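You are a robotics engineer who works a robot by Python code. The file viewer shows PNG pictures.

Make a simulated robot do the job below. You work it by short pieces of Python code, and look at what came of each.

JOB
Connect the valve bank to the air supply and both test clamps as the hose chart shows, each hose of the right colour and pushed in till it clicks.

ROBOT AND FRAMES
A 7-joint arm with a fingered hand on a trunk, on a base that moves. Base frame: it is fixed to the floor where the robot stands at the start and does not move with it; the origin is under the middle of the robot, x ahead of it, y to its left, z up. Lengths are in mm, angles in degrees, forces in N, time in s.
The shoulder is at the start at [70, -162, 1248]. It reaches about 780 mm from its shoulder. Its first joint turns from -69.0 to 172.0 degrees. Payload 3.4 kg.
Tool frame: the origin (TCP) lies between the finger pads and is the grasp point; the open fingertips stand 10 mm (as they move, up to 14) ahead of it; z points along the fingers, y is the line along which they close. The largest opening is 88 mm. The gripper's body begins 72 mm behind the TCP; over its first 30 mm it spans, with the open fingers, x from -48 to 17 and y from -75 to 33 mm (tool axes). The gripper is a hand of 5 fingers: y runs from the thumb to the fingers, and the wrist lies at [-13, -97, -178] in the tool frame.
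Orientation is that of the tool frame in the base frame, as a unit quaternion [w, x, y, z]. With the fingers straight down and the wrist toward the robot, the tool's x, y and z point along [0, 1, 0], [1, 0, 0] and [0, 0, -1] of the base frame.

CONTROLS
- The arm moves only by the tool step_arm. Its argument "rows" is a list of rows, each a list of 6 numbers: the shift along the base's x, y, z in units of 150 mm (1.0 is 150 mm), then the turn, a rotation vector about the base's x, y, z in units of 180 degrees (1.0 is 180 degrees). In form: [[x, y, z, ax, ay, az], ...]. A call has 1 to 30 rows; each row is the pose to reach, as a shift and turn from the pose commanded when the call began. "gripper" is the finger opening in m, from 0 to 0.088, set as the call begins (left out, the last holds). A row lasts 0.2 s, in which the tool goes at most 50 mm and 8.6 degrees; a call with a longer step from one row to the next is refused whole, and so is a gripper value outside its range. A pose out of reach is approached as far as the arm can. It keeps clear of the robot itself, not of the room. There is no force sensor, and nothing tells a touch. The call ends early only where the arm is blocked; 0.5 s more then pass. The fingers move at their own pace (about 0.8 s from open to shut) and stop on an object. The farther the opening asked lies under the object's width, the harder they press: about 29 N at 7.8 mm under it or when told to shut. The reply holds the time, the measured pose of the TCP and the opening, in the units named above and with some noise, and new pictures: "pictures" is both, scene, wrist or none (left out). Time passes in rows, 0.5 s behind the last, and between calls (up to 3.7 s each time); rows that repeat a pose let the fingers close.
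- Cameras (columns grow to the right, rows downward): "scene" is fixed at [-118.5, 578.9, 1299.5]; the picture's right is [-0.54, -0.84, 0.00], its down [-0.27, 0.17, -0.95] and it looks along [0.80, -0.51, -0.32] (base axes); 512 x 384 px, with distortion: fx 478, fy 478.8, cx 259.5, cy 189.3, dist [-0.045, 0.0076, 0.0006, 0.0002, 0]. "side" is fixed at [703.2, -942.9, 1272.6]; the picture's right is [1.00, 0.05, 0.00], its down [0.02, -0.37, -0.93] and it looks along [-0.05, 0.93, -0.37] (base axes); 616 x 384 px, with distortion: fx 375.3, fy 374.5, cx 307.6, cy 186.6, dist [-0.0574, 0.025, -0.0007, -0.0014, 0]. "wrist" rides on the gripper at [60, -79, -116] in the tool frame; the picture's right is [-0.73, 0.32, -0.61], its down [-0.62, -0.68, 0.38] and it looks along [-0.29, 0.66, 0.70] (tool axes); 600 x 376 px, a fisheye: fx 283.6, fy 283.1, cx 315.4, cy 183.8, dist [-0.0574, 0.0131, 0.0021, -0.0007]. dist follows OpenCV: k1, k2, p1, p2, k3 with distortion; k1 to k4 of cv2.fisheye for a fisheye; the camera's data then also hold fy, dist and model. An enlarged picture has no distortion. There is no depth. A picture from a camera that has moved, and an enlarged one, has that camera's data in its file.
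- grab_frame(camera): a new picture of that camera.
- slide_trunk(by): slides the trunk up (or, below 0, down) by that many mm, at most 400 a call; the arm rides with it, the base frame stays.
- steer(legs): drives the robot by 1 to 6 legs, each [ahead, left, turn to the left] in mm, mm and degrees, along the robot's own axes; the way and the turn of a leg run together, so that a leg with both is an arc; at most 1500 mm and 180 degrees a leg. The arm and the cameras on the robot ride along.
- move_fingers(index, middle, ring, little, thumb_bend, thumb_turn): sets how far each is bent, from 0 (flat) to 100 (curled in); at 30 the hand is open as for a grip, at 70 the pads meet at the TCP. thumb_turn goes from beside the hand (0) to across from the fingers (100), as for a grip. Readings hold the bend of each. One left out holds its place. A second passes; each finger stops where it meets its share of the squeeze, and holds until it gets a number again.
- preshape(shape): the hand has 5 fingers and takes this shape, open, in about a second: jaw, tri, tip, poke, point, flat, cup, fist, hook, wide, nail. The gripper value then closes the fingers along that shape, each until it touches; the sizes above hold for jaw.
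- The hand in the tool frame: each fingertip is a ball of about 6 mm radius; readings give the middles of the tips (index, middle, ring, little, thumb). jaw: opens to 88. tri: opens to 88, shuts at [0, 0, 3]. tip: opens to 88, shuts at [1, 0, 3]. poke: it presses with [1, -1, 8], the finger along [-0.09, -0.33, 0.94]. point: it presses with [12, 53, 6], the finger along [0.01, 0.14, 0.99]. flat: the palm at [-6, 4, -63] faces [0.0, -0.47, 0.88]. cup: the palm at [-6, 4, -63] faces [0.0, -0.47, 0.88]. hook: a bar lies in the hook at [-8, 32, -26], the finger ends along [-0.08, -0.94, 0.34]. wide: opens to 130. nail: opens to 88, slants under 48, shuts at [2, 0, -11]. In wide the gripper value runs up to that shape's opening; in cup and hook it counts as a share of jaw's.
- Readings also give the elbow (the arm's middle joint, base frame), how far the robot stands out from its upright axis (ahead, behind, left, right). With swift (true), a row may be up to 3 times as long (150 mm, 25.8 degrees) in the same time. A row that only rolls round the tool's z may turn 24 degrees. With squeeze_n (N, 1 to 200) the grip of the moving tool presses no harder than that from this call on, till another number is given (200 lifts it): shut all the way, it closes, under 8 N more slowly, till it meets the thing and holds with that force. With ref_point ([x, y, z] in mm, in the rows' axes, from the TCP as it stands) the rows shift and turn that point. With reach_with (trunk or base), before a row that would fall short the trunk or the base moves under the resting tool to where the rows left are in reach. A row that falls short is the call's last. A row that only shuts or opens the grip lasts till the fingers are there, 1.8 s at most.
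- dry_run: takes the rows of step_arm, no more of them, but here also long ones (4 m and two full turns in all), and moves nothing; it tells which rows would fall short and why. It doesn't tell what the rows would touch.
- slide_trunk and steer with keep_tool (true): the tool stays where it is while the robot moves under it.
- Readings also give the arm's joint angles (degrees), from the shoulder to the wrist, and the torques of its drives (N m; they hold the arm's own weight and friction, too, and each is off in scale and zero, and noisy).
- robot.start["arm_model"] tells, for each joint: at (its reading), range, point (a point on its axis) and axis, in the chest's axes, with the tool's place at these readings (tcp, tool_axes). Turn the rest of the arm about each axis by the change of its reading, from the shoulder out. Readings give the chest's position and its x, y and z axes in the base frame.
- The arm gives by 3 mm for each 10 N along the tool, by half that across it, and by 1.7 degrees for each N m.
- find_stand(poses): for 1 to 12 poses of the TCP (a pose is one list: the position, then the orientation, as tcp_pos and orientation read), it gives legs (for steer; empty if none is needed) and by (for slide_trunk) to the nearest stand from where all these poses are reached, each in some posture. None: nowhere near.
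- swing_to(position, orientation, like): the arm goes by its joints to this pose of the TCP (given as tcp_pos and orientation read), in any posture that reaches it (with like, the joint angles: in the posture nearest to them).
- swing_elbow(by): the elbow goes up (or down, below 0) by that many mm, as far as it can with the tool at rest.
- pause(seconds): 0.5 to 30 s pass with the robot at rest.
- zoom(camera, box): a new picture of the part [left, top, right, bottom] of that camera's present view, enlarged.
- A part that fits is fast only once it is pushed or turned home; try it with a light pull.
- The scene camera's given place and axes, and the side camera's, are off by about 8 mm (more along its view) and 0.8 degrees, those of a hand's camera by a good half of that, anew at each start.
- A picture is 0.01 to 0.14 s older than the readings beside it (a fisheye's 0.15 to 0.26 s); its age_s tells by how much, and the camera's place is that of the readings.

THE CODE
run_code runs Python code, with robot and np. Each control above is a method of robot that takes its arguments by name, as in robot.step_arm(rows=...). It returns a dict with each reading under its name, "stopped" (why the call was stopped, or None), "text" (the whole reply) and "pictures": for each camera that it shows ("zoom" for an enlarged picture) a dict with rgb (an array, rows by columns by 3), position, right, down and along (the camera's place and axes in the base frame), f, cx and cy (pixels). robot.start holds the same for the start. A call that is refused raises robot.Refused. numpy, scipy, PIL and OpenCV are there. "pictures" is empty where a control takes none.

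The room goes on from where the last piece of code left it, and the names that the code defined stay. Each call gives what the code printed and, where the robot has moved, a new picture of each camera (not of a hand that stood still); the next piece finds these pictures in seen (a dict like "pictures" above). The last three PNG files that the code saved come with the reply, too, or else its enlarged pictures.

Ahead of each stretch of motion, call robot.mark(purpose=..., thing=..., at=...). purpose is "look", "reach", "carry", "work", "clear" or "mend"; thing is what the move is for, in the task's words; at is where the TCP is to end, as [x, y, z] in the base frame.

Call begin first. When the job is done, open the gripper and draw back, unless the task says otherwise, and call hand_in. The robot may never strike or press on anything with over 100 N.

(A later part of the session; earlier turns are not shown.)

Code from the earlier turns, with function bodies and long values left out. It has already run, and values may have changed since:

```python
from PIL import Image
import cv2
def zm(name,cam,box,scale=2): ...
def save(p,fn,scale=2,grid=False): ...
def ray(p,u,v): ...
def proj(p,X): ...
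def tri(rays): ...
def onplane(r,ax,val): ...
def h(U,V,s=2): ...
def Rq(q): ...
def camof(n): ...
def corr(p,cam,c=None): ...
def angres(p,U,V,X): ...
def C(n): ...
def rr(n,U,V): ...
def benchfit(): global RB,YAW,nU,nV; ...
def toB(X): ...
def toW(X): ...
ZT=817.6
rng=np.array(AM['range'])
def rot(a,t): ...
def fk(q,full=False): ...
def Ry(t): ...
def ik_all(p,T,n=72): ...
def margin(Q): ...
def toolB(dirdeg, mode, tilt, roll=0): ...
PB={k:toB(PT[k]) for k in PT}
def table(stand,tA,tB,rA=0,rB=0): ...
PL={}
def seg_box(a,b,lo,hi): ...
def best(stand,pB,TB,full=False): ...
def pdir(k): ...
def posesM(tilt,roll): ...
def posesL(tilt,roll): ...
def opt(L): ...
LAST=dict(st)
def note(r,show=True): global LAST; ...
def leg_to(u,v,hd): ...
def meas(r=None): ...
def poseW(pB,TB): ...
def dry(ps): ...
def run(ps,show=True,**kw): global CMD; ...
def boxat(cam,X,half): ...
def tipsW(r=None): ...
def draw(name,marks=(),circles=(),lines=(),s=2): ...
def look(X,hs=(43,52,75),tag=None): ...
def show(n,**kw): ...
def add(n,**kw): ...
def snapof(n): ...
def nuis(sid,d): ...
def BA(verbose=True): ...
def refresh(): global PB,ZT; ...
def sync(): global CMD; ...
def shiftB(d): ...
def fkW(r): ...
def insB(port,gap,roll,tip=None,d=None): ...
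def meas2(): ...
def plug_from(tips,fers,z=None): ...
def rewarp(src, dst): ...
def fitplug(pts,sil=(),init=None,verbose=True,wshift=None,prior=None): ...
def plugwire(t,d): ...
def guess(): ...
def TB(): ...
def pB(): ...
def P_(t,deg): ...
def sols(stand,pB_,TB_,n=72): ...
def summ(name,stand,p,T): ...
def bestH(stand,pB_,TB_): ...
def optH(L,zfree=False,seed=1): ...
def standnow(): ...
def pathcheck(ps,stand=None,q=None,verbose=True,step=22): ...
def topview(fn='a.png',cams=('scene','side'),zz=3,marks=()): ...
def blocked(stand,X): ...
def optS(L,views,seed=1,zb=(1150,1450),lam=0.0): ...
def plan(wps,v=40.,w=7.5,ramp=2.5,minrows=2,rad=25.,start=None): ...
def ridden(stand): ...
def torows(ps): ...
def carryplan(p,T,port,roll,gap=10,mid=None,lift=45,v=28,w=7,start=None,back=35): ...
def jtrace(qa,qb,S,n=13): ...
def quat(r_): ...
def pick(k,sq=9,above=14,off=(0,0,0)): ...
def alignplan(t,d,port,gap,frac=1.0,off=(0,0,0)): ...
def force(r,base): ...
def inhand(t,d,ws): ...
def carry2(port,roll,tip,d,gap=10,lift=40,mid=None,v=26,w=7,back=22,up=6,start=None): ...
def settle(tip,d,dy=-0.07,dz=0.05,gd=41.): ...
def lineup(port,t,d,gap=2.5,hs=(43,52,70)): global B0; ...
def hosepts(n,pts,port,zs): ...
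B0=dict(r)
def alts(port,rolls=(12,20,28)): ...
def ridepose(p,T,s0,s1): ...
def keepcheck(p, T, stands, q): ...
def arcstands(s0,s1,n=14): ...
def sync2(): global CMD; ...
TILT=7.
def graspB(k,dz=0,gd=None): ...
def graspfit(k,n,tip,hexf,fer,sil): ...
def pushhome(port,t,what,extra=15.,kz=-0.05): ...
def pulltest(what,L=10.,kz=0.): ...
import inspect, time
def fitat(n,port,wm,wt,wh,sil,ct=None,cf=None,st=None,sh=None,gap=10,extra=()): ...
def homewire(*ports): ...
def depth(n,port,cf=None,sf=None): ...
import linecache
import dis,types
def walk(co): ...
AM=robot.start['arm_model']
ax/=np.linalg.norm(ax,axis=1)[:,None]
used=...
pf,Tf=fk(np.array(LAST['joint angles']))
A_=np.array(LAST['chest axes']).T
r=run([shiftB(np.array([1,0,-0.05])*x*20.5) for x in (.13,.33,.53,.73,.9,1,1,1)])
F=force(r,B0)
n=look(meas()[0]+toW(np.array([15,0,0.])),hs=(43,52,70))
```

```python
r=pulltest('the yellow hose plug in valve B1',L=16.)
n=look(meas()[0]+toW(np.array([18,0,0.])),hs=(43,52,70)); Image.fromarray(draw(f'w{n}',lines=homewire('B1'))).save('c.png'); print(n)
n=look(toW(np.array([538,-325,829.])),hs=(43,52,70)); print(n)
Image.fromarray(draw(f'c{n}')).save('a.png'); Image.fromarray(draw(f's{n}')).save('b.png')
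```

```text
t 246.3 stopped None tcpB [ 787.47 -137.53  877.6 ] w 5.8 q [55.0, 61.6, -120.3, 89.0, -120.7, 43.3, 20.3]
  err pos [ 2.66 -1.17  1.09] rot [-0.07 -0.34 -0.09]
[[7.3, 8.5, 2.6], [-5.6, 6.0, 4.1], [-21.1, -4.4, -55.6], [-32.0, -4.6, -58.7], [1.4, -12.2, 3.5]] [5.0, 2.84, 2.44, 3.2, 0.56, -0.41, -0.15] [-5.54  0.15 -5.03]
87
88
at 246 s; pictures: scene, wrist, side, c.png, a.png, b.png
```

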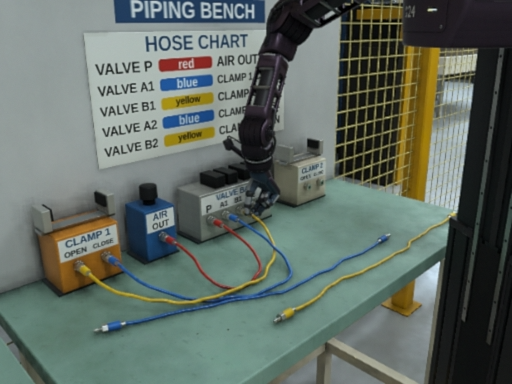

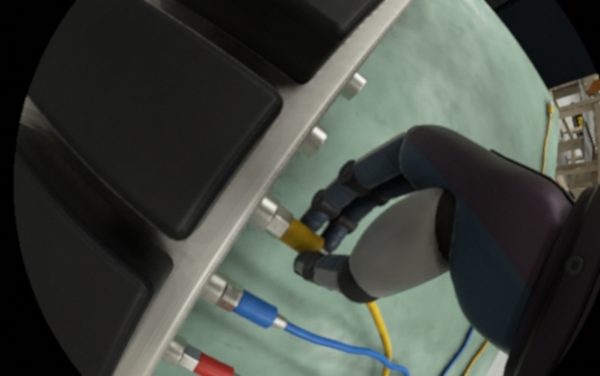

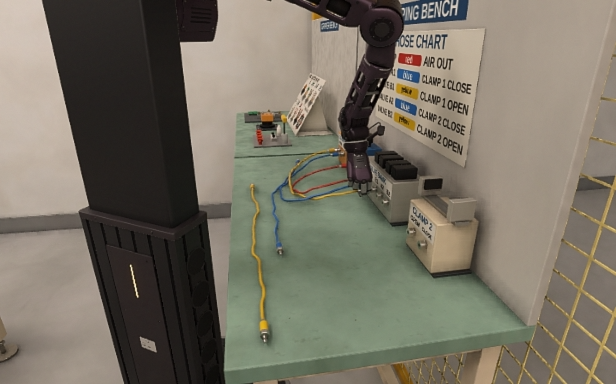

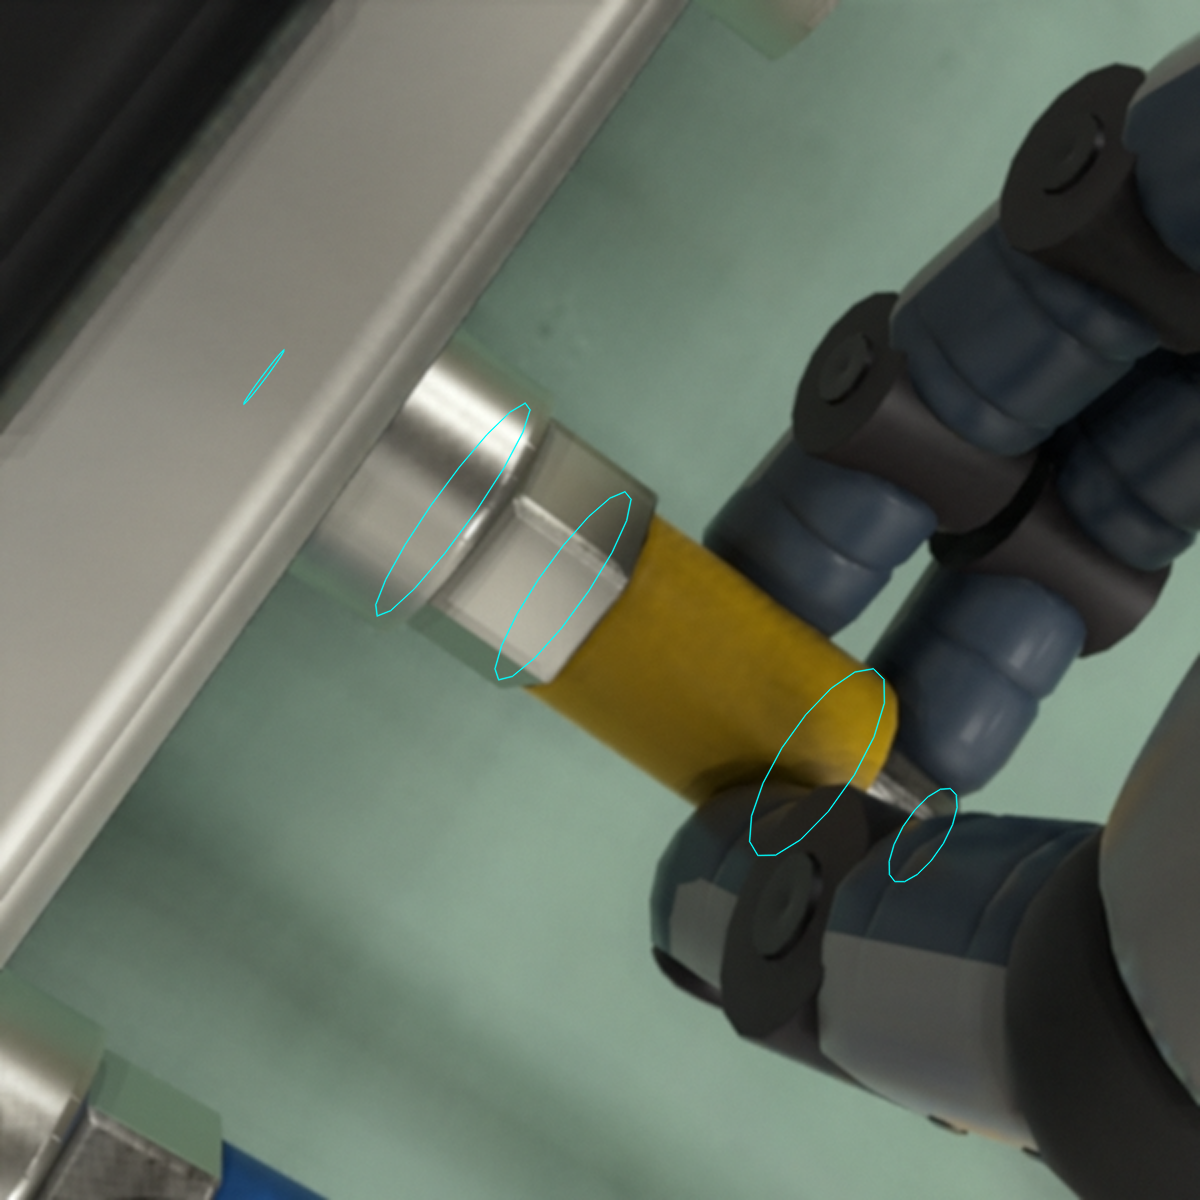

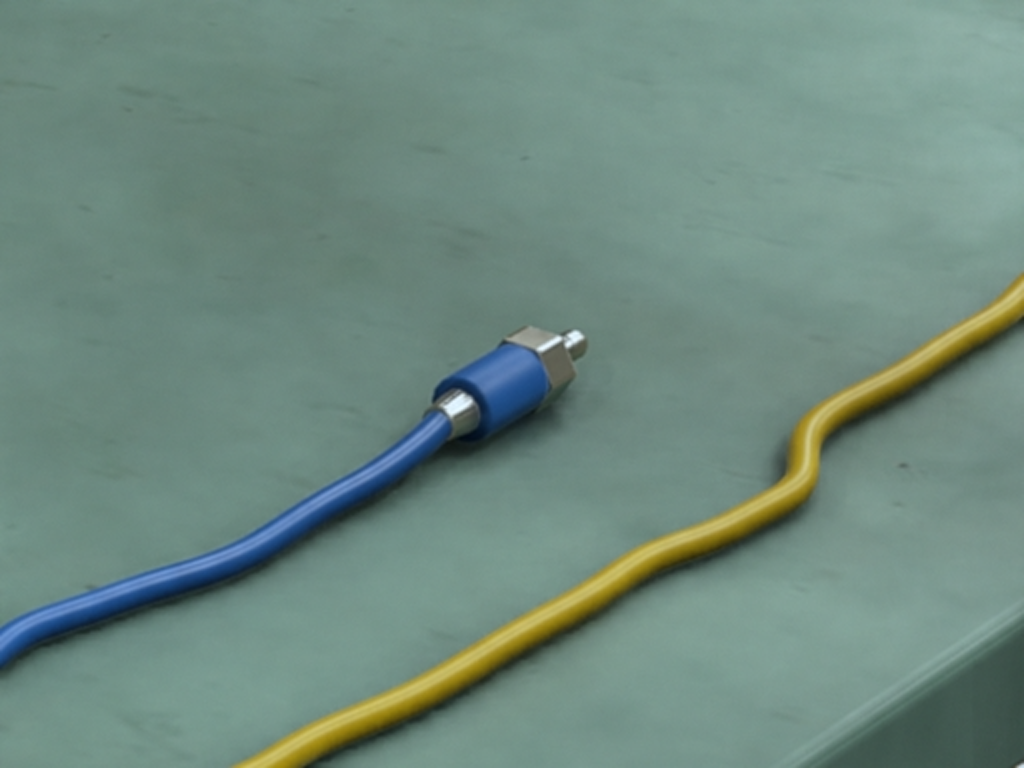

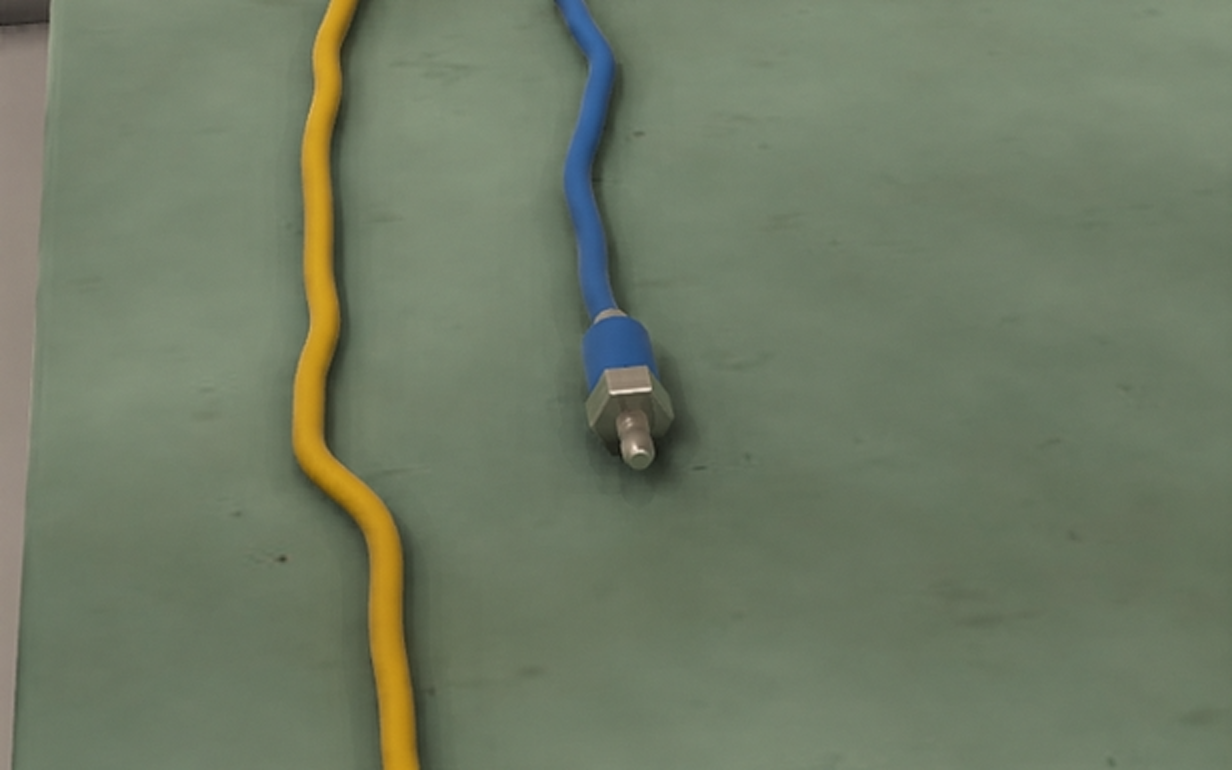

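```python
t,d,ws=fitplug([('c88',581,341,0),('c88',439,421,52),('s88',640,460,0),('s88',631,420,14)],
  sil=[('c88',470,364),('c88',515,421),('s88',584,360),('s88',654,355)],init=(np.array([540,-355,829.]),np.array([.0,-1.,0])))
PL['BaR']=(t,d)
Image.fromarray(draw('s88',lines=plugwire(t,d))).save('b.png')
topview('a.png')
zm('c_left','scene',[90,250,320,350]); Image.fromarray(draw('c_left')).save('c.png')
```

```text
tip [ 539.76 -353.16  829.05] yaw,pitch [-89.62   0.77] wshift [0. 0. 0.] sd [0.23 0.35 0.26 0.45 0.56] maxres 1.5
at 246 s; pictures: b.png, a.png, c.png
```

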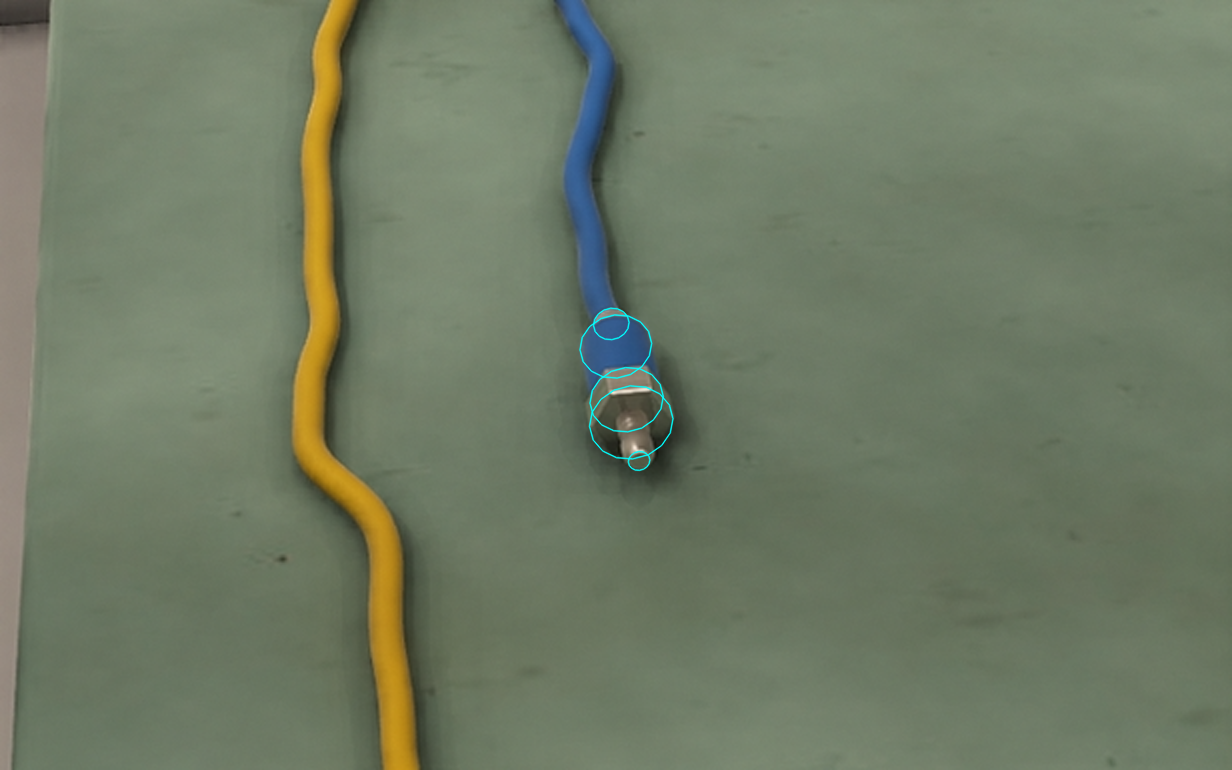

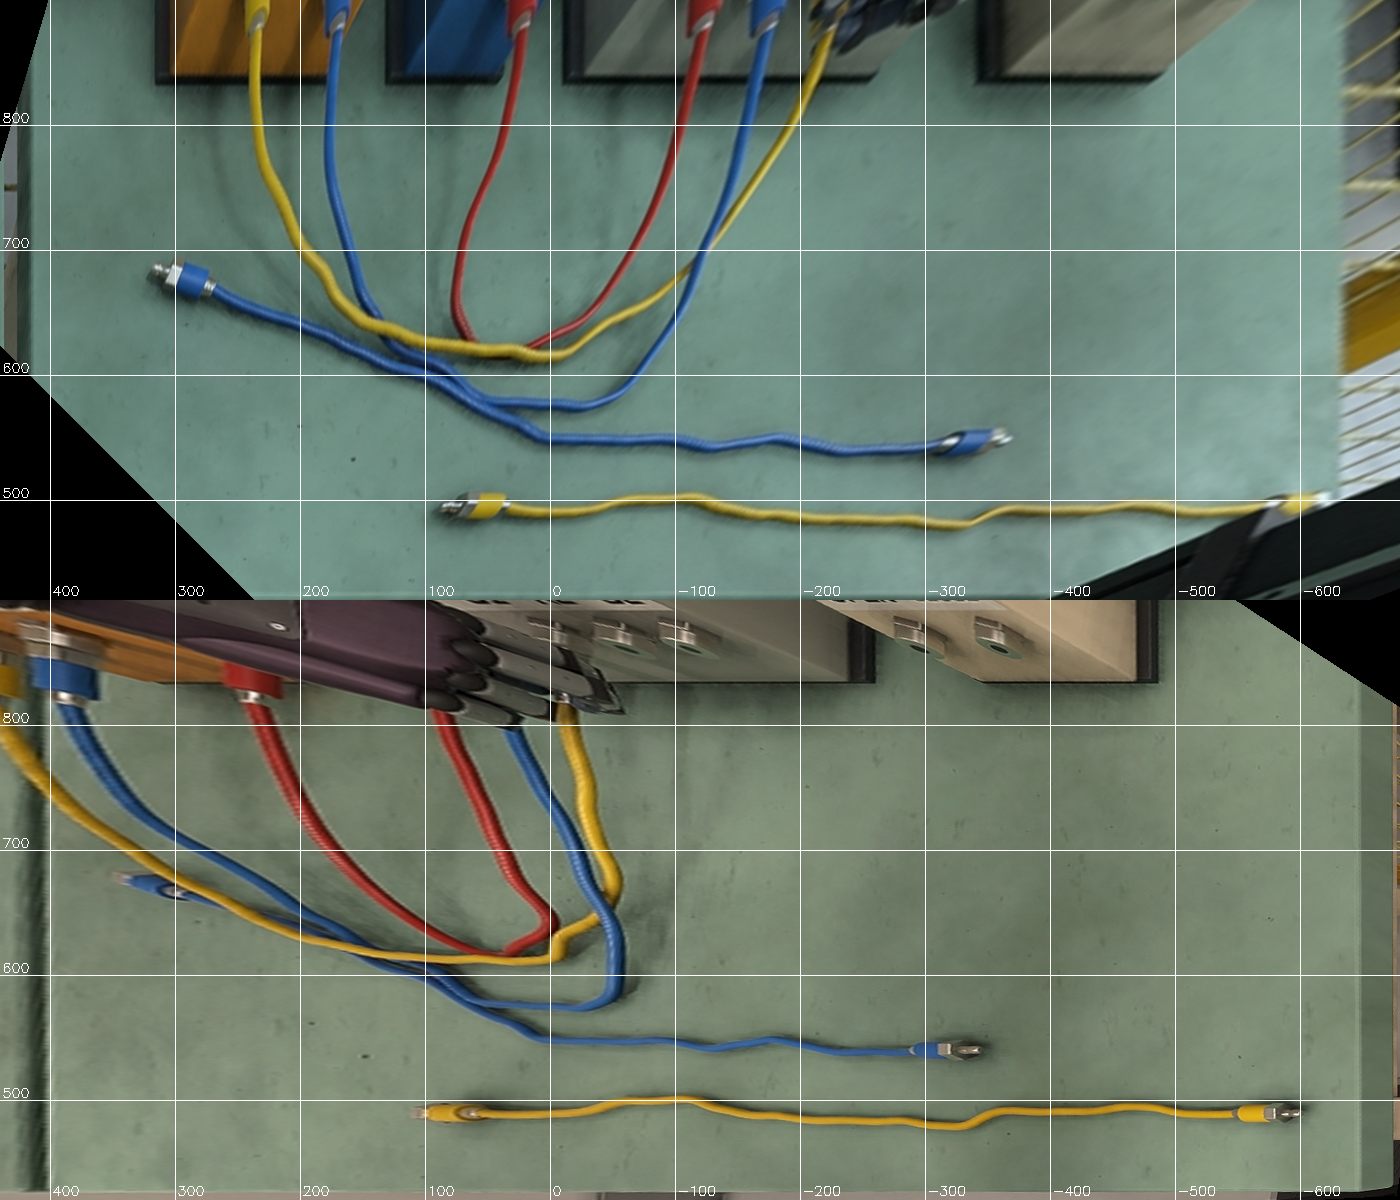

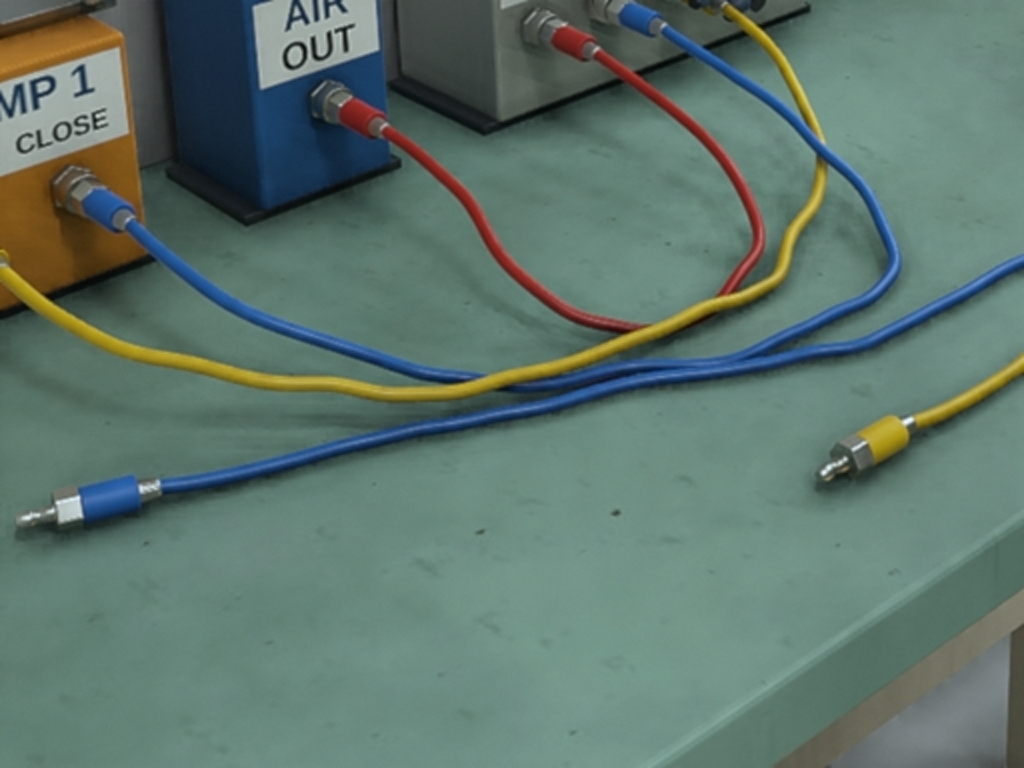

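```python
from scipy.optimize import minimize
def resamp(P,N):
    P=np.array(P,float); s=np.concatenate([[0],np.cumsum(np.linalg.norm(np.diff(P,axis=0),axis=1))]); ss=np.linspace(0,s[-1],N+1)
    return np.stack([np.interp(ss,s,P[:,0]),np.interp(ss,s,P[:,1])],1),s[-1]
def simhose(P,heads,Lf=68.,fixed=None,plugw=8.,N=24):
    # P: from the held ferrule to the free ferrule; heads: (u,v,dirdeg,height above rest) of the held TCP
    X,L=resamp(P,N); l=L/N; th=np.unwrap(np.arctan2(*np.diff(X,axis=0).T[::-1]))
    ls=np.concatenate([np.full(N,l),[52.]]); th=np.concatenate([th,th[-1:]])
    def pos(h,th): return h+np.cumsum(ls[:,None]*np.stack([np.cos(th),np.sin(th)],1),0)
    Xp=pos(X[0],th); out=[]; off=None
    for u,v,a,hh in heads:
        a=np.radians(a); h_=np.array([u,v])-11*np.array([np.cos(a),np.sin(a)]); ta=a+np.pi
        if off is None: off=2*np.pi*np.round((th[0]-ta)/2/np.pi)
        ta+=off
        lair=(72*max(hh,0.)*2.2e5)**.25; s=np.cumsum(ls); w=np.where(s<lair,0.03,1.)*l/Lf**3; w[-2]*=plugw/2; w[-1]*=plugw/2
        if fixed is not None:
            w=np.where(s>L-165,0.03,1.)*np.where(s<lair,0.03,1.)*l/Lf**3
        def f(t):
            dt=np.diff(np.concatenate([[ta],t])); kk=np.ones(N+1)/l; kk[0]*=2; kk[-1]*=2
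            E=.5*(kk*dt**2).sum(); g=kk*dt; g[:-1]-=kk[1:]*dt[1:]
            Xn=pos(h_,t); D=Xn-Xp; nr=np.sqrt((D**2).sum(1)+.3**2); E+=(w*nr).sum(); G=(w/nr)[:,None]*D
            if fixed is not None:
                Df=Xn[-2:]-Xp0[-2:]; E+=.5*1e-3*(Df**2).sum(); G[-2:]+=1e-3*Df
            Gc=np.cumsum(G[::-1],0)[::-1]; g+=ls*(-np.sin(t)*Gc[:,0]+np.cos(t)*Gc[:,1])
            return E*1e3,g*1e3
        if not out: Xp0=Xp.copy()
        th=minimize(f,th,jac=True,method='L-BFGS-B',options=dict(maxiter=400)).x; Xp=pos(h_,th); out.append(np.vstack([h_,Xp]))
    return out
def headsof(ps,sub=3):
    H=[]
    for p,q in ps:
        b=toB(p); x=toB(q.apply([1,0,0])); H.append([b[0],b[1],np.degrees(np.arctan2(x[1],x[0])),b[2]-830.5])
    H=np.array(H); i=np.linspace(0,len(H)-1,(len(H)-1)*sub+1); return np.stack([np.interp(i,np.arange(len(H)),H[:,j]) for j in range(4)],1)
OTHER={'Bb':[(778,217),(700,195),(640,150),(605,95),(578,45),(574,-20),(590,-55),(660,-80),(778,-89)],'Y2':[(778,273),(700,240),(640,160),(618,60),(614,0),(660,-70),(778,-134)],
 'Y1':[(490,93),(490,0),(500,-100),(485,-200),(480,-330),(492,-370),(489,-606)]}
def plotsims(sims,fn='a.png',other=None):
    ims=[]
    for outs,ps in sims:
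        im=np.full((330,720,3),235,np.uint8); tp=lambda P:np.int32([[(420-p[1])/1.5,(900-p[0])/1.5] for p in P])
        cv2.polylines(im,[tp([(432,410),(432,-646),(830,-646),(830,410)])],True,(0,0,0),1)
        for u in range(500,900,100): cv2.polylines(im,[tp([(u,410),(u,-646)])],False,(200,200,200),1)
        for v in range(-600,401,100): cv2.polylines(im,[tp([(432,v),(830,v)])],False,(200,200,200),1); cv2.putText(im,str(v),tuple(int(x) for x in tp([(415,v+15)])[0]),0,.35,(0,0,0),1)
        for k_,P in (other or OTHER).items(): cv2.polylines(im,[tp(P)],False,(200,170,0) if k_[0]=='Y' else (90,120,220),2)
        for o in outs[::6]: cv2.polylines(im,[tp(o)],False,(160,160,160),1)
        cv2.polylines(im,[tp(outs[-1])],False,(0,0,200),2); cv2.polylines(im,[tp(outs[-1][-2:])],False,(0,0,0),5)
        cv2.polylines(im,[tp([toB(p) for p,_ in ps])],False,(220,0,0),1); ims.append(im)
    while len(ims)%2: ims.append(ims[0]*0)
    Image.fromarray(np.concatenate([np.concatenate(ims[i:i+2],1) for i in range(0,len(ims),2)],0)).save(fn)
BaP=[(540,-301),(538,-230),(547,-180),(541,-130),(549,0),(575,55),(598,100),(632,185),(664,272)]
k='BaR'; pg,Tg=graspB(k,gd=43.3); pg=pg+[0.8,0,0]
TIP1=np.array([40.5,-3.4,6.2]); D1=np.array([.995,-.04,.09])
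tb=lambda a,r_=0: toolB(a,'A',TILT,r_)
cands={'direct':[([620,-400,885],tb(-50,12))],
 'arc500':[([545,-450,865],tb(-85,2)),([600,-510,880],tb(-50,10)),([690,-490,888],tb(-5,22))],
 'arc560':[([540,-500,862],tb(-88,0)),([590,-565,878],tb(-50,10)),([690,-540,888],tb(0,22))],
 'arc560b':[([535,-560,860],tb(-88,0)),([610,-590,878],tb(-40,10)),([715,-560,888],tb(0,22))]}
sims=[]
for nm,md in cands.items():
    cs,pI,TI=carry2('C2C',26,TIP1,D1,lift=24,mid=md,back=22,up=5,v=26,start=(pg,Tg))
    o=simhose(BaP,headsof(cs)); sims.append((o,cs)); print(nm,len(cs),np.round(o[-1][-2:]),pathcheck(cs,q=[20,60,-110,80,-40,50,30],verbose=0,step=40)[0])
plotsims(sims)
```

```text
direct 20 [[634. 124.]
 [639. 175.]] 15.152961676102763
arc500 26 [[619.  86.]
 [628. 137.]] 5.01873353957955
arc560 31 [[611.  35.]
 [618.  86.]] 22.29036769361764
arc560b 33 [[605.   7.]
 [613.  58.]] 20.378919230262863
at 246 s; pictures: a.png
```

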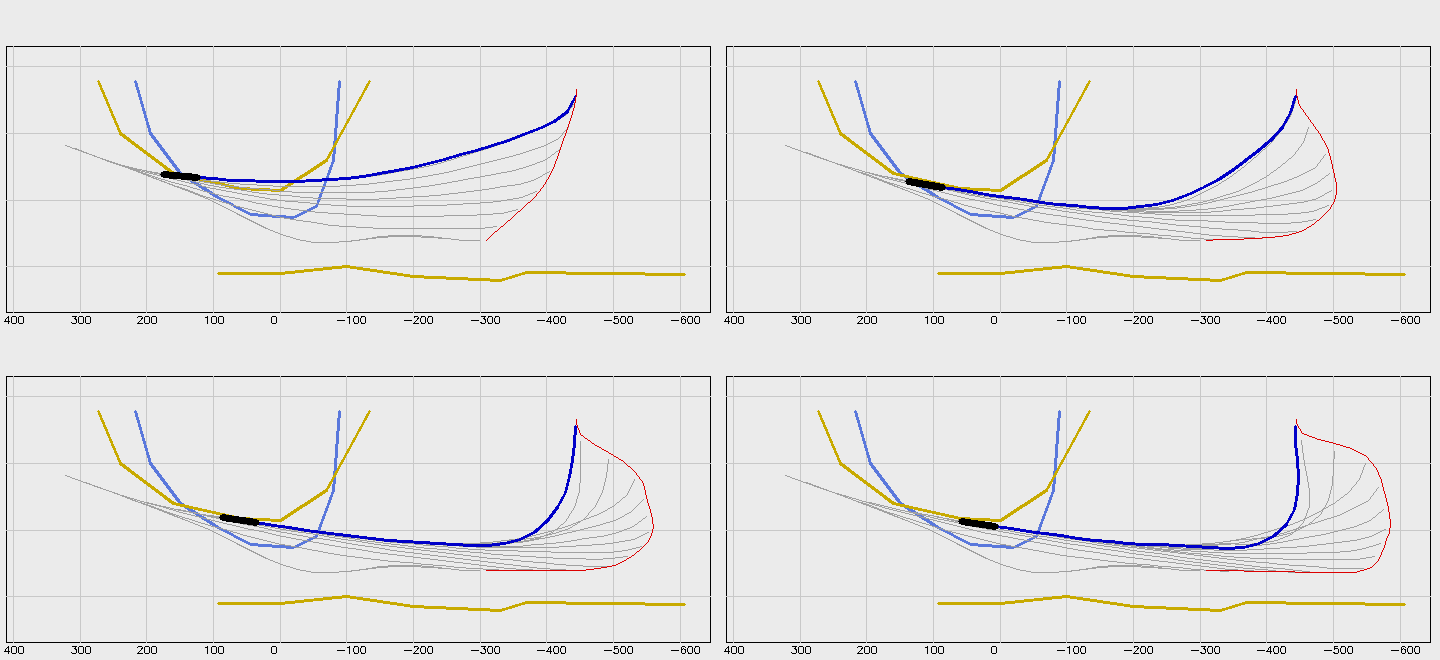

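```python
zm('c_all','scene',[0,0,512,384]); zm('s_all2','side',[0,0,616,384])
sc=corr(robot.grab_frame(camera='scene')['pictures']['scene'],'scene') if False else None
print('post foot',toB(onplane(rr('c_all',805,612),2,0)),'wall end',toB(onplane(rr('s_all2',1066,650),2,ZT)),'side cam',toB(np.array([703.2,-942.9,1272.6])))
cands={'A':[([525,-560,880],tb(-88,0)),([580,-690,905],tb(-62,6)),([700,-670,905],tb(-15,18)),([735,-540,893],tb(5,24))],
       'B':[([520,-600,885],tb(-88,0)),([590,-720,910],tb(-60,6)),([720,-690,910],tb(-5,18)),([742,-540,893],tb(8,24))]}
sims=[]
for nm,md in cands.items():
    cs,pI,TI=carry2('C2C',26,TIP1,D1,lift=22,mid=md,back=20,up=5,v=30,start=(pg,Tg))
    print(nm,len(cs),pathcheck(cs,q=[20,60,-110,80,-40,50,30],verbose=0,step=40)[0])
    for Lf in (68,100,140):
        o=simhose(BaP,headsof(cs),Lf=Lf); sims.append((o,cs)); print(Lf,np.round(o[-1][-2:]).tolist(),min(x[-1][1] for x in o).round())
plotsims([sims[i] for i in (0,3,1,4,2,5)])
```

```text
post foot [  972.34 -1321.02     0.  ] wall end [ 944.51 -642.86  820.84] side cam [  480.4  -1073.67  1272.6 ]
A 34 3.9393527056639606
68 [[592.0, -89.0], [598.0, -37.0]] -38.0
100 [[590.0, -93.0], [595.0, -41.0]] -43.0
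140 [[585.0, -95.0], [600.0, -46.0]] -49.0
B 37 3.8579618602687433
68 [[587.0, -119.0], [593.0, -68.0]] -69.0
100 [[586.0, -124.0], [590.0, -72.0]] -74.0
140 [[579.0, -128.0], [598.0, -79.0]] -81.0
at 246 s; pictures: a.png
```

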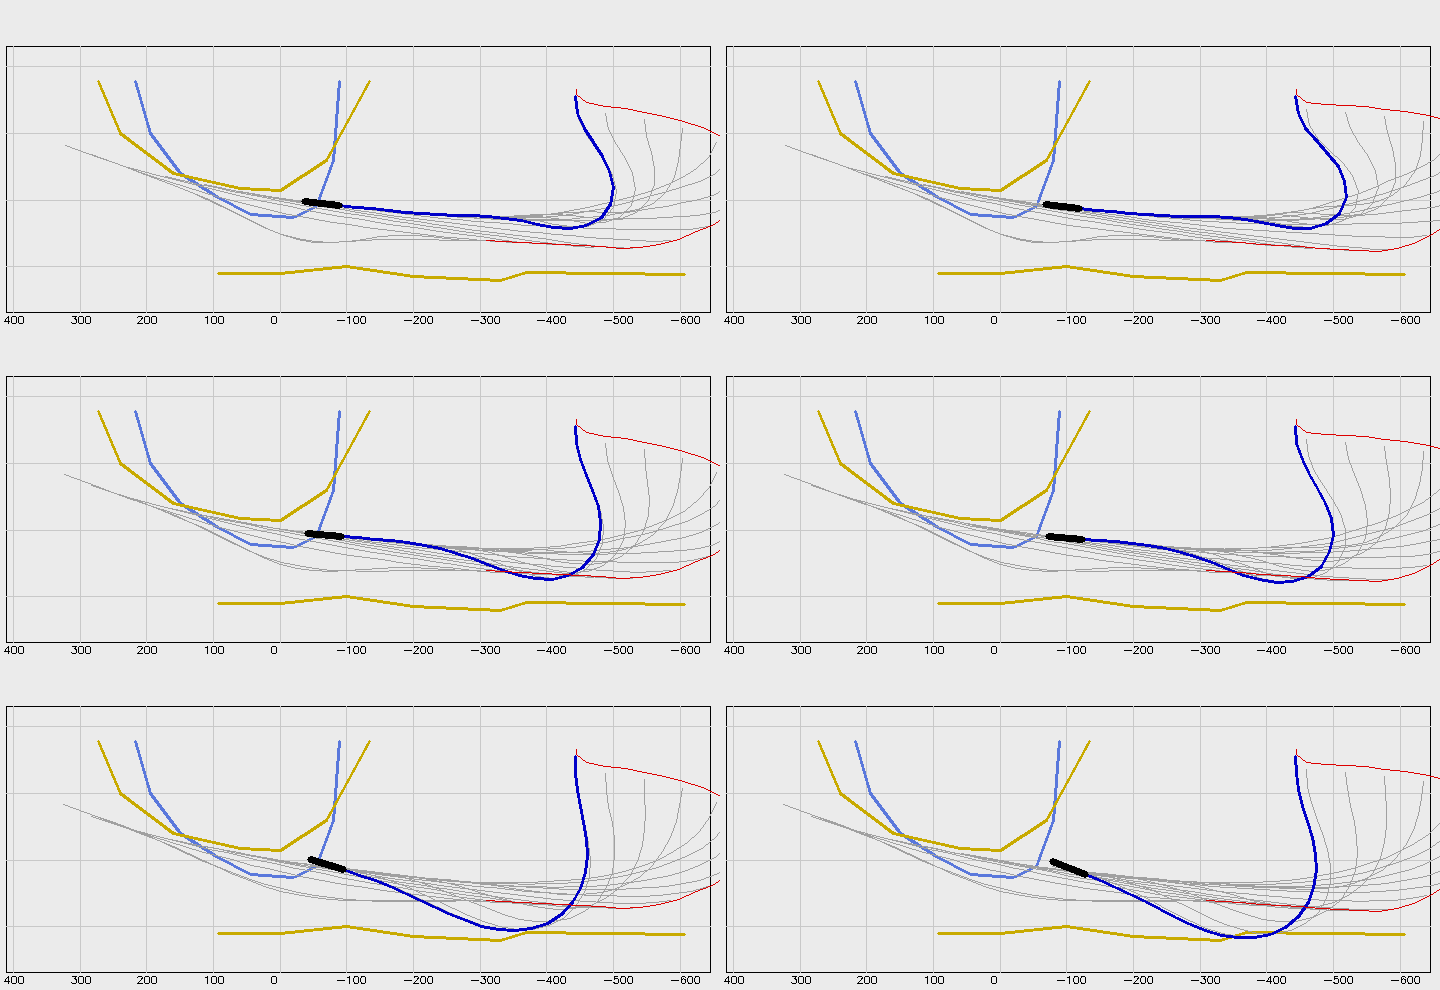

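```python
pc_,Tc_=pB(),TB()
pre=[shiftB([2,0,0])]
ap=plan([poseW(pc_+[-6,-12,30],Tc_),poseW([665,-232,905],tb(-45,12)),poseW(pg+[0,0,34],Tg),poseW(pg,Tg)],v=32,w=7,start=list(pre[-1]),ramp=2.5)
ap+=ap[-1:]*2
md=cands['B']
cs,pI,TI=carry2('C2C',26,TIP1,D1,lift=22,mid=md,back=20,up=5,v=30,start=(pg,Tg))
al=pre+ap+cs; print(len(ap),len(cs))
dry(al[1::2][:30]); val,out=pathcheck(al,verbose=1)
for i,((p,q),(q_,m_,e_)) in enumerate(zip(al,out)): print(i,np.round(toB(p)),np.round(q_),round(m_))
print(rng)
```

```text
20 37
dry 29 every row is in reach
fingertips at the last pose, as now bent (base frame): [[852.0, -273.0, 871.0], [839.0, -271.0, 871.0], [823.0, -291.0, 927.0], [813.0, -293.0, 931.0], [843.0, -254.0, 881.0]]
path margin 3.9
0 [ 787. -136.  877.] [  47.   63. -108.   89. -122.   48.   16.] 39
1 [ 785. -139.  882.] [  47.   64. -108.   91. -122.   48.   17.] 37
2 [ 780. -146.  898.] [  49.   67. -109.   96. -124.   50.   19.] 33
3 [ 762. -160.  906.] [  56.   67. -118.  100. -123.   50.   29.] 29
4 [ 746. -172.  906.] [  54.   68. -118.  103. -122.   52.   36.] 29
5 [ 731. -184.  906.] [  53.   68. -117.  104. -120.   54.   42.] 27
6 [ 715. -195.  906.] [  51.   68. -117.  106. -119.   54.   48.] 27
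7 [ 699. -207.  905.] [  50.   68. -116.  107. -117.   55.   54.] 26
8 [ 683. -219.  905.] [  48.   68. -116.  108. -116.   54.   60.] 27
9 [ 666. -230.  903.] [  46.   68. -115.  108. -114.   53.   65.] 28
10 [ 649. -242.  899.] [  43.   68. -114.  108. -112.   51.   69.] 30
11 [ 631. -253.  894.] [  39.   68. -113.  108. -110.   47.   72.] 34
12 [ 613. -264.  888.] [  35.   68. -111.  107. -107.   43.   74.] 36
13 [ 595. -276.  882.] [  23.   69. -100.  106. -105.   42.   74.] 38
14 [ 576. -287.  876.] [  19.   69.  -98.  104. -102.   37.   76.] 40
15 [ 558. -298.  870.] [ 14.  68. -96. 103. -98.  32.  75.] 41
16 [ 541. -309.  855.] [ 10.  66. -96.  98. -91.  27.  72.] 46
17 [ 539. -310.  837.] [  4.  63. -88.  93. -89.  30.  67.] 51
18 [ 539. -310.  831.] [  5.  62. -89.  91. -87.  29.  66.] 52
19 [ 539. -310.  831.] [  5.  62. -89.  91. -87.  29.  66.] 52
20 [ 539. -310.  831.] [  5.  62. -89.  91. -87.  29.  66.] 52
21 [ 539. -310.  835.] [  4.  62. -88.  92. -88.  29.  67.] 52
22 [ 539. -310.  843.] [  4.  64. -88.  95. -90.  30.  69.] 49
23 [ 539. -311.  849.] [ -9.  64. -70.  97. -96.  36.  69.] 45
24 [ 538. -333.  855.] [-26.  62. -50.  97. -99.  42.  65.] 39
25 [ 536. -362.  858.] [ -40.   59.  -34.   97. -102.   46.   59.] 26
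26 [ 534. -391.  862.] [ -53.   49.  -13.   95. -107.   56.   50.] 13
27 [ 532. -421.  865.] [ -58.   33.    8.   94. -117.   72.   37.] 8
28 [ 530. -450.  868.] [ -60.   27.   15.   91. -119.   75.   29.] 6
29 [ 528. -480.  872.] [ -61.   25.   19.   88. -119.   76.   23.] 5
30 [ 526. -509.  875.] [ -62.   24.   23.   84. -119.   76.   16.] 4
31 [ 524. -538.  878.] [ -63.   22.   27.   80. -119.   76.   10.] 3
32 [ 523. -568.  882.] [ -63.   22.   30.   74. -119.   76.    3.] 3
33 [ 527. -597.  886.] [ -61.   20.   36.   69. -123.   77.   -6.] 4
34 [ 536. -625.  890.] [ -60.   20.   40.   64. -125.   76.  -15.] 5
35 [ 549. -650.  896.] [ -59.   21.   43.   59. -128.   74.  -23.] 7
36 [ 564. -676.  901.] [ -57.   21.   50.   54. -134.   73.  -34.] 8
37 [ 580. -698.  906.] [ -54.   22.   56.   48. -138.   70.  -45.] 11
38 [ 597. -711.  909.] [ -52.   23.   62.   44. -143.   67.  -56.] 14
39 [ 613. -714.  910.] [ -50.   23.   66.   43. -146.   64.  -64.] 16
40 [ 629. -711.  910.] [ -50.   23.   66.   44. -146.   62.  -70.] 16
41 [ 645. -707.  910.] [ -49.   23.   70.   45. -148.   61.  -78.] 16
42 [ 661. -704.  910.] [ -48.   24.   70.   44. -146.   58.  -84.] 18
43 [ 677. -700.  910.] [ -48.   25.   70.   43. -143.   55.  -92.] 18
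44 [ 693. -696.  910.] [ -49.   27.   67.   40. -137.   51.  -99.] 15
45 [ 709. -687.  909.] [ -48.   28.   67.   40. -134.   49. -107.] 15
46 [ 722. -664.  907.] [ -46.   26.   71.   45. -137.   52. -113.] 20
47 [ 728. -635.  904.] [ -44.   22.   72.   53. -141.   56. -112.] 22
48 [ 732. -606.  900.] [ -44.   20.   69.   60. -142.   58. -110.] 22
49 [ 736. -577.  897.] [ -44.   18.   66.   66. -142.   59. -107.] 22
50 [ 740. -548.  894.] [ -45.   18.   61.   71. -141.   59. -101.] 21
51 [ 742. -518.  891.] [ -45.   17.   57.   76. -143.   61.  -94.] 20
52 [ 744. -489.  888.] [ -47.   18.   51.   81. -144.   63.  -84.] 18
53 [ 747. -460.  884.] [ -47.   21.   45.   84. -144.   64.  -73.] 17
54 [ 758. -444.  880.] [ -48.   26.   39.   83. -141.   63.  -66.] 18
55 [ 765. -444.  878.] [ -47.   27.   39.   81. -141.   62.  -66.] 19
56 [ 765. -444.  878.] [ -47.   27.   39.   81. -141.   62.  -66.] 19
57 [ 765. -444.  878.] [ -47.   27.   39.   81. -141.   62.  -66.] 19
[[ -66.  170.]
 [ -23.  147.]
 [-147.  147.]
 [   2.  144.]
 [-164.  164.]
 [ -81.   81.]
 [-172.  172.]]
at 246 s; pictures: scene, wrist, side
```

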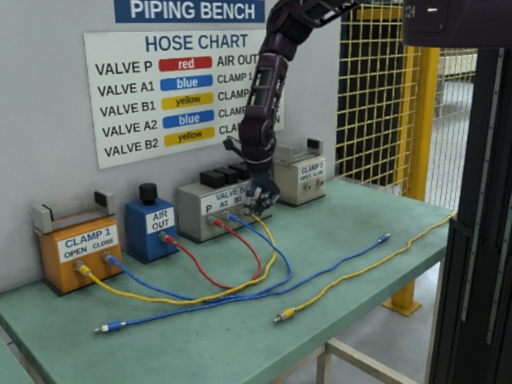

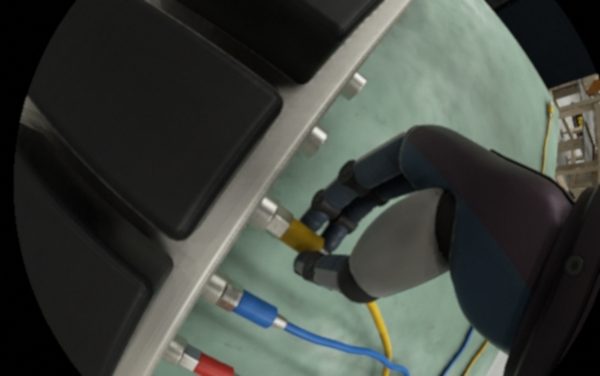

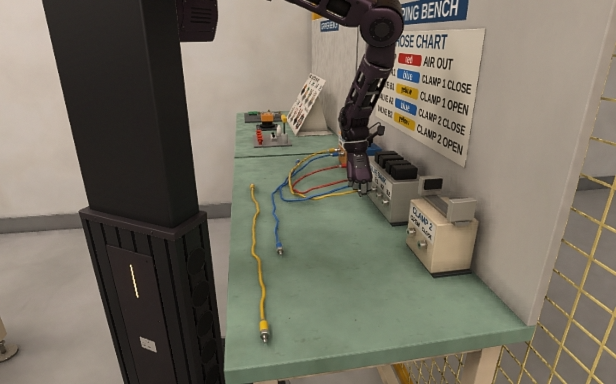

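```python
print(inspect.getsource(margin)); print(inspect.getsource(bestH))
def sols(p,T,stand=None,mm=0):
    u,v,hd,zs=stand or standnow(); Rh=rot(np.array([0,0,1.]),np.radians(hd))
    Q,El=ik_all(Rh.T@(np.array(p)-[u,v,zs]),Rh.T@T,36); m=margin(Q).min(1); Eb=El@Rh.T+[u,v,zs]
    for q_,m_,e_ in zip(Q,m,Eb):
        if m_>mm: print('   ',np.round(q_),round(m_),np.round(e_))
for nm,(p_,T_) in {'C2C26':insB('C2C',-5,26,TIP1,D1),'C2C10':insB('C2C',-5,10,TIP1,D1),'C2O15':insB('C2O',-5,15,TIP1,D1),'Y1R':graspB('Y1R'),'far':([590,-715,910],tb(-60,6))}.items():
    print(nm); sols(p_,T_,mm=-8)
print(standnow())
```

```text
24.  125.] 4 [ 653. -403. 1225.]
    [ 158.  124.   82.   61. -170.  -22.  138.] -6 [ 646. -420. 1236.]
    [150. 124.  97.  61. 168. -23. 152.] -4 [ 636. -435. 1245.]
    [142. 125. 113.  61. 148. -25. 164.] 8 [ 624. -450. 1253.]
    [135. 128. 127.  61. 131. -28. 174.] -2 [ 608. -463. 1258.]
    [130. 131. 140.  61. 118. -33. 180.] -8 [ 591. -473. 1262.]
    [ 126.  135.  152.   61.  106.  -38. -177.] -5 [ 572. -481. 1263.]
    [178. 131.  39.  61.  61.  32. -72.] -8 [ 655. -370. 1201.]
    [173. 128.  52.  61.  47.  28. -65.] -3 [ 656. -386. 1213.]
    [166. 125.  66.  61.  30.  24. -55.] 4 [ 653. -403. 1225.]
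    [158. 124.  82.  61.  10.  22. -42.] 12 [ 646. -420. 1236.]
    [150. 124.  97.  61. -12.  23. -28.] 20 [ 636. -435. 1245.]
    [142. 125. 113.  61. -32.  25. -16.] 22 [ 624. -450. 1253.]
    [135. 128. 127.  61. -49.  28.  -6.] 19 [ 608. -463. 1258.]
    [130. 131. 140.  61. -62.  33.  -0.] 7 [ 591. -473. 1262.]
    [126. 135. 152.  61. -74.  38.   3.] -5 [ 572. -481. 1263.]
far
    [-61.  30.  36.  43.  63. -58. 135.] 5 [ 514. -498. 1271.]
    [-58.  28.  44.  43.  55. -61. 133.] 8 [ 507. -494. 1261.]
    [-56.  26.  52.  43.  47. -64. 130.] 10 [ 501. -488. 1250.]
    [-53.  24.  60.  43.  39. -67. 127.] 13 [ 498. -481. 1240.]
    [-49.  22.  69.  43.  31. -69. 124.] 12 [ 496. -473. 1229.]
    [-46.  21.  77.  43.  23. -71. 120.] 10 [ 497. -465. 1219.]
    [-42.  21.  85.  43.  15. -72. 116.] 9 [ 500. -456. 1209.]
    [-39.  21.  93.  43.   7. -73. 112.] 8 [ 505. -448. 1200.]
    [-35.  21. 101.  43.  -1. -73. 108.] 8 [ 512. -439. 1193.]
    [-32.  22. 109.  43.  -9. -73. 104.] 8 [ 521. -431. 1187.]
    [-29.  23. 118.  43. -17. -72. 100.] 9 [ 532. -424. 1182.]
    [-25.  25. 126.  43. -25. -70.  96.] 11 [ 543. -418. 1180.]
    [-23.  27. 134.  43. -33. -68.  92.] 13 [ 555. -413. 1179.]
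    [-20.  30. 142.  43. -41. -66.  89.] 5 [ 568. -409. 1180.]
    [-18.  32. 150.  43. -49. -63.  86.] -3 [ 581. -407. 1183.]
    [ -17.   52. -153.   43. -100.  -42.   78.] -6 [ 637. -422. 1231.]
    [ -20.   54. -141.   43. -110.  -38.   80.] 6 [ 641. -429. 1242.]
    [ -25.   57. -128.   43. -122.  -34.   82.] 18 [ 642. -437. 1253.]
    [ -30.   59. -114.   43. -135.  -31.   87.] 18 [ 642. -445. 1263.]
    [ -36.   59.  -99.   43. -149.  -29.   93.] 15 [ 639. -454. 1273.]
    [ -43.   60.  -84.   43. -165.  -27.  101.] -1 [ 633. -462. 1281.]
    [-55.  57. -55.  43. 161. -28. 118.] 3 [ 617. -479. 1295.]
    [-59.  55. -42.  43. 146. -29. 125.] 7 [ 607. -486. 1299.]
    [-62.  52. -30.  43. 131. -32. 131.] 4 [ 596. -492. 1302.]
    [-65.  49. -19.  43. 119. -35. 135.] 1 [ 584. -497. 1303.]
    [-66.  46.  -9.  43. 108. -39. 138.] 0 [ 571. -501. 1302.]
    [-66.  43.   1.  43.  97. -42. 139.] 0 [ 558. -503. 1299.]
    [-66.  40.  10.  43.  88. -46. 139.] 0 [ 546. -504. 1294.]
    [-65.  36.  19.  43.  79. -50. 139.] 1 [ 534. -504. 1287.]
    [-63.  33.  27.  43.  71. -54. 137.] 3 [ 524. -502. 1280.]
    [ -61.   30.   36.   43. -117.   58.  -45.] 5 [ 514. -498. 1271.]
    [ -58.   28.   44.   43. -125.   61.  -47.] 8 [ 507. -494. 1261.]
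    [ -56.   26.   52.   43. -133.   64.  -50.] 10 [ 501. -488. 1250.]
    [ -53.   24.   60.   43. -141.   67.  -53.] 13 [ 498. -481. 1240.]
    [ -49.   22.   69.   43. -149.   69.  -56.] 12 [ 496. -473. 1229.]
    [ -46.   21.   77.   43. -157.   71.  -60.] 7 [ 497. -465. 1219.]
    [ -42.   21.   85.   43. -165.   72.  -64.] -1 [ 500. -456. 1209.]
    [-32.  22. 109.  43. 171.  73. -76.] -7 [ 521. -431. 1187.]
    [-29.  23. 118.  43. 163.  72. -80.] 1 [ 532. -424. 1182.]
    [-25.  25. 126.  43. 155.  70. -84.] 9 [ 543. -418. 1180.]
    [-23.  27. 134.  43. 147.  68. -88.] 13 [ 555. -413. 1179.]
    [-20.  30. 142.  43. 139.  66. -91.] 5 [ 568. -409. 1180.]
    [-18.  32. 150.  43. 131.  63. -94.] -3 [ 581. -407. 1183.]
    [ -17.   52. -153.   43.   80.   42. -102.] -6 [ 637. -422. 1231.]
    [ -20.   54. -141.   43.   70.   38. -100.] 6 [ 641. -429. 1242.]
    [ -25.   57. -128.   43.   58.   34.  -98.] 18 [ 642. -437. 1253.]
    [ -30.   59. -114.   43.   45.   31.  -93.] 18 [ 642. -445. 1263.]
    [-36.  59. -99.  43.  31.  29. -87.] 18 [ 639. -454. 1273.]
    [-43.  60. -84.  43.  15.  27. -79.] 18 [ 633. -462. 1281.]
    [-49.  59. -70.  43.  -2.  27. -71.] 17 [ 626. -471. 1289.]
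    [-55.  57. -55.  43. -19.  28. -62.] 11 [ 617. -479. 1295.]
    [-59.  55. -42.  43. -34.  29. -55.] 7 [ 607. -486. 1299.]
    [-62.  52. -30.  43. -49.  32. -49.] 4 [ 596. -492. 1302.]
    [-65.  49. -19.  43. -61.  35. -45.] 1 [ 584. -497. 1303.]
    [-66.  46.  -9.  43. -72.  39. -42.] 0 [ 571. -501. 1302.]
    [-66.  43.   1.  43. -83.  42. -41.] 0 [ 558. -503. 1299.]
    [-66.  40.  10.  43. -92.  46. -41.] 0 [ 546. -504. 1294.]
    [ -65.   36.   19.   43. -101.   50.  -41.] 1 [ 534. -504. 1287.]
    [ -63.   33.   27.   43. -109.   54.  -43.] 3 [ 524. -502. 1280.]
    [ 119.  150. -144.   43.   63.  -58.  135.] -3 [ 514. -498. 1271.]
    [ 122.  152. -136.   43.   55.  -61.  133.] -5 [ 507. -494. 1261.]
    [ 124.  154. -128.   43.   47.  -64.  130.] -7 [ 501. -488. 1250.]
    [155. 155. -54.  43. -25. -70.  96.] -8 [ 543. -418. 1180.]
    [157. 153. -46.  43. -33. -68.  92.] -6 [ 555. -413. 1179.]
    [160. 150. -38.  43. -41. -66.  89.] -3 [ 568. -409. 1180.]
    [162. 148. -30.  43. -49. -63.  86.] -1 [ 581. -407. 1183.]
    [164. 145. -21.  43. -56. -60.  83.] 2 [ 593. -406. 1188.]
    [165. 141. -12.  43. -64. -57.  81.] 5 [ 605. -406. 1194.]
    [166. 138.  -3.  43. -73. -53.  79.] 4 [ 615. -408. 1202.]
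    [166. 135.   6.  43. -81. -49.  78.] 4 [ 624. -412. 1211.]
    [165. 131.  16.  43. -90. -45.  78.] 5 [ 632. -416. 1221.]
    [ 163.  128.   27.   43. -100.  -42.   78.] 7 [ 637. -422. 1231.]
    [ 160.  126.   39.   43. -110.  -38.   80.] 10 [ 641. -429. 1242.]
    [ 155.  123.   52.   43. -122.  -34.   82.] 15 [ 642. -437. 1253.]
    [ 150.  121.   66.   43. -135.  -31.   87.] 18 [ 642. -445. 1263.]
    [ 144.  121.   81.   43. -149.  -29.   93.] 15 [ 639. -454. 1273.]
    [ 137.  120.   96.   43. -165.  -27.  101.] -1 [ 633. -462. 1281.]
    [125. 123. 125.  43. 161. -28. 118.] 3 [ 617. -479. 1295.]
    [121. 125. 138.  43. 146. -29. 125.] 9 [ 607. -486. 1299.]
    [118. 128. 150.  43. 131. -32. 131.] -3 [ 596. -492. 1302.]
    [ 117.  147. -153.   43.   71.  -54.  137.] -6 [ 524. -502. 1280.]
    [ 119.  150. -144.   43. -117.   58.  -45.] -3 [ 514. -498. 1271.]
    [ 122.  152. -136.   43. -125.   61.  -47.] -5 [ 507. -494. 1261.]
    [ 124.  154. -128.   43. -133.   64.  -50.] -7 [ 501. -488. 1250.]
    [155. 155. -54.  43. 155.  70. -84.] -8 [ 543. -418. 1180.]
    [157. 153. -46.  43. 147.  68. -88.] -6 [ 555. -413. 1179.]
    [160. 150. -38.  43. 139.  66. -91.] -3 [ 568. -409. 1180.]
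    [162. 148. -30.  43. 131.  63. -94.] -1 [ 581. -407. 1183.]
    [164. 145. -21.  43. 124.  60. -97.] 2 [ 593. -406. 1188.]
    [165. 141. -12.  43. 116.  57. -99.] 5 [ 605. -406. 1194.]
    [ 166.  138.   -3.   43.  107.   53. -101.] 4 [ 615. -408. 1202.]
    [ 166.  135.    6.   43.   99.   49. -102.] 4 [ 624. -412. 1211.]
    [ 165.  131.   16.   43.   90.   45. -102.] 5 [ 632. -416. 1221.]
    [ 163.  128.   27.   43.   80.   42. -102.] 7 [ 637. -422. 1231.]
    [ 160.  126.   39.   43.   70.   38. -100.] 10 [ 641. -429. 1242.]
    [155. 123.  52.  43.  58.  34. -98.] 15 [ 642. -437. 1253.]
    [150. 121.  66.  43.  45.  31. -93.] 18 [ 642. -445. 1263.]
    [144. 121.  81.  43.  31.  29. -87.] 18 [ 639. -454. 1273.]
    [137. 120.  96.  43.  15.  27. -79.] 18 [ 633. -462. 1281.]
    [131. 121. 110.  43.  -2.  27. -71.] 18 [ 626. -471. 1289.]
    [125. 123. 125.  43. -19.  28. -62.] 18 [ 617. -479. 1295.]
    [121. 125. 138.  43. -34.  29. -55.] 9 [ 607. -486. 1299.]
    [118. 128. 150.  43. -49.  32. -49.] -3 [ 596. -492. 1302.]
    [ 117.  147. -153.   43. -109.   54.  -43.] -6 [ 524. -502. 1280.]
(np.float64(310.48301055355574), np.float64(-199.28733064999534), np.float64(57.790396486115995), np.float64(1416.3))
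at 246 s; pictures: none, as the robot has not moved
```

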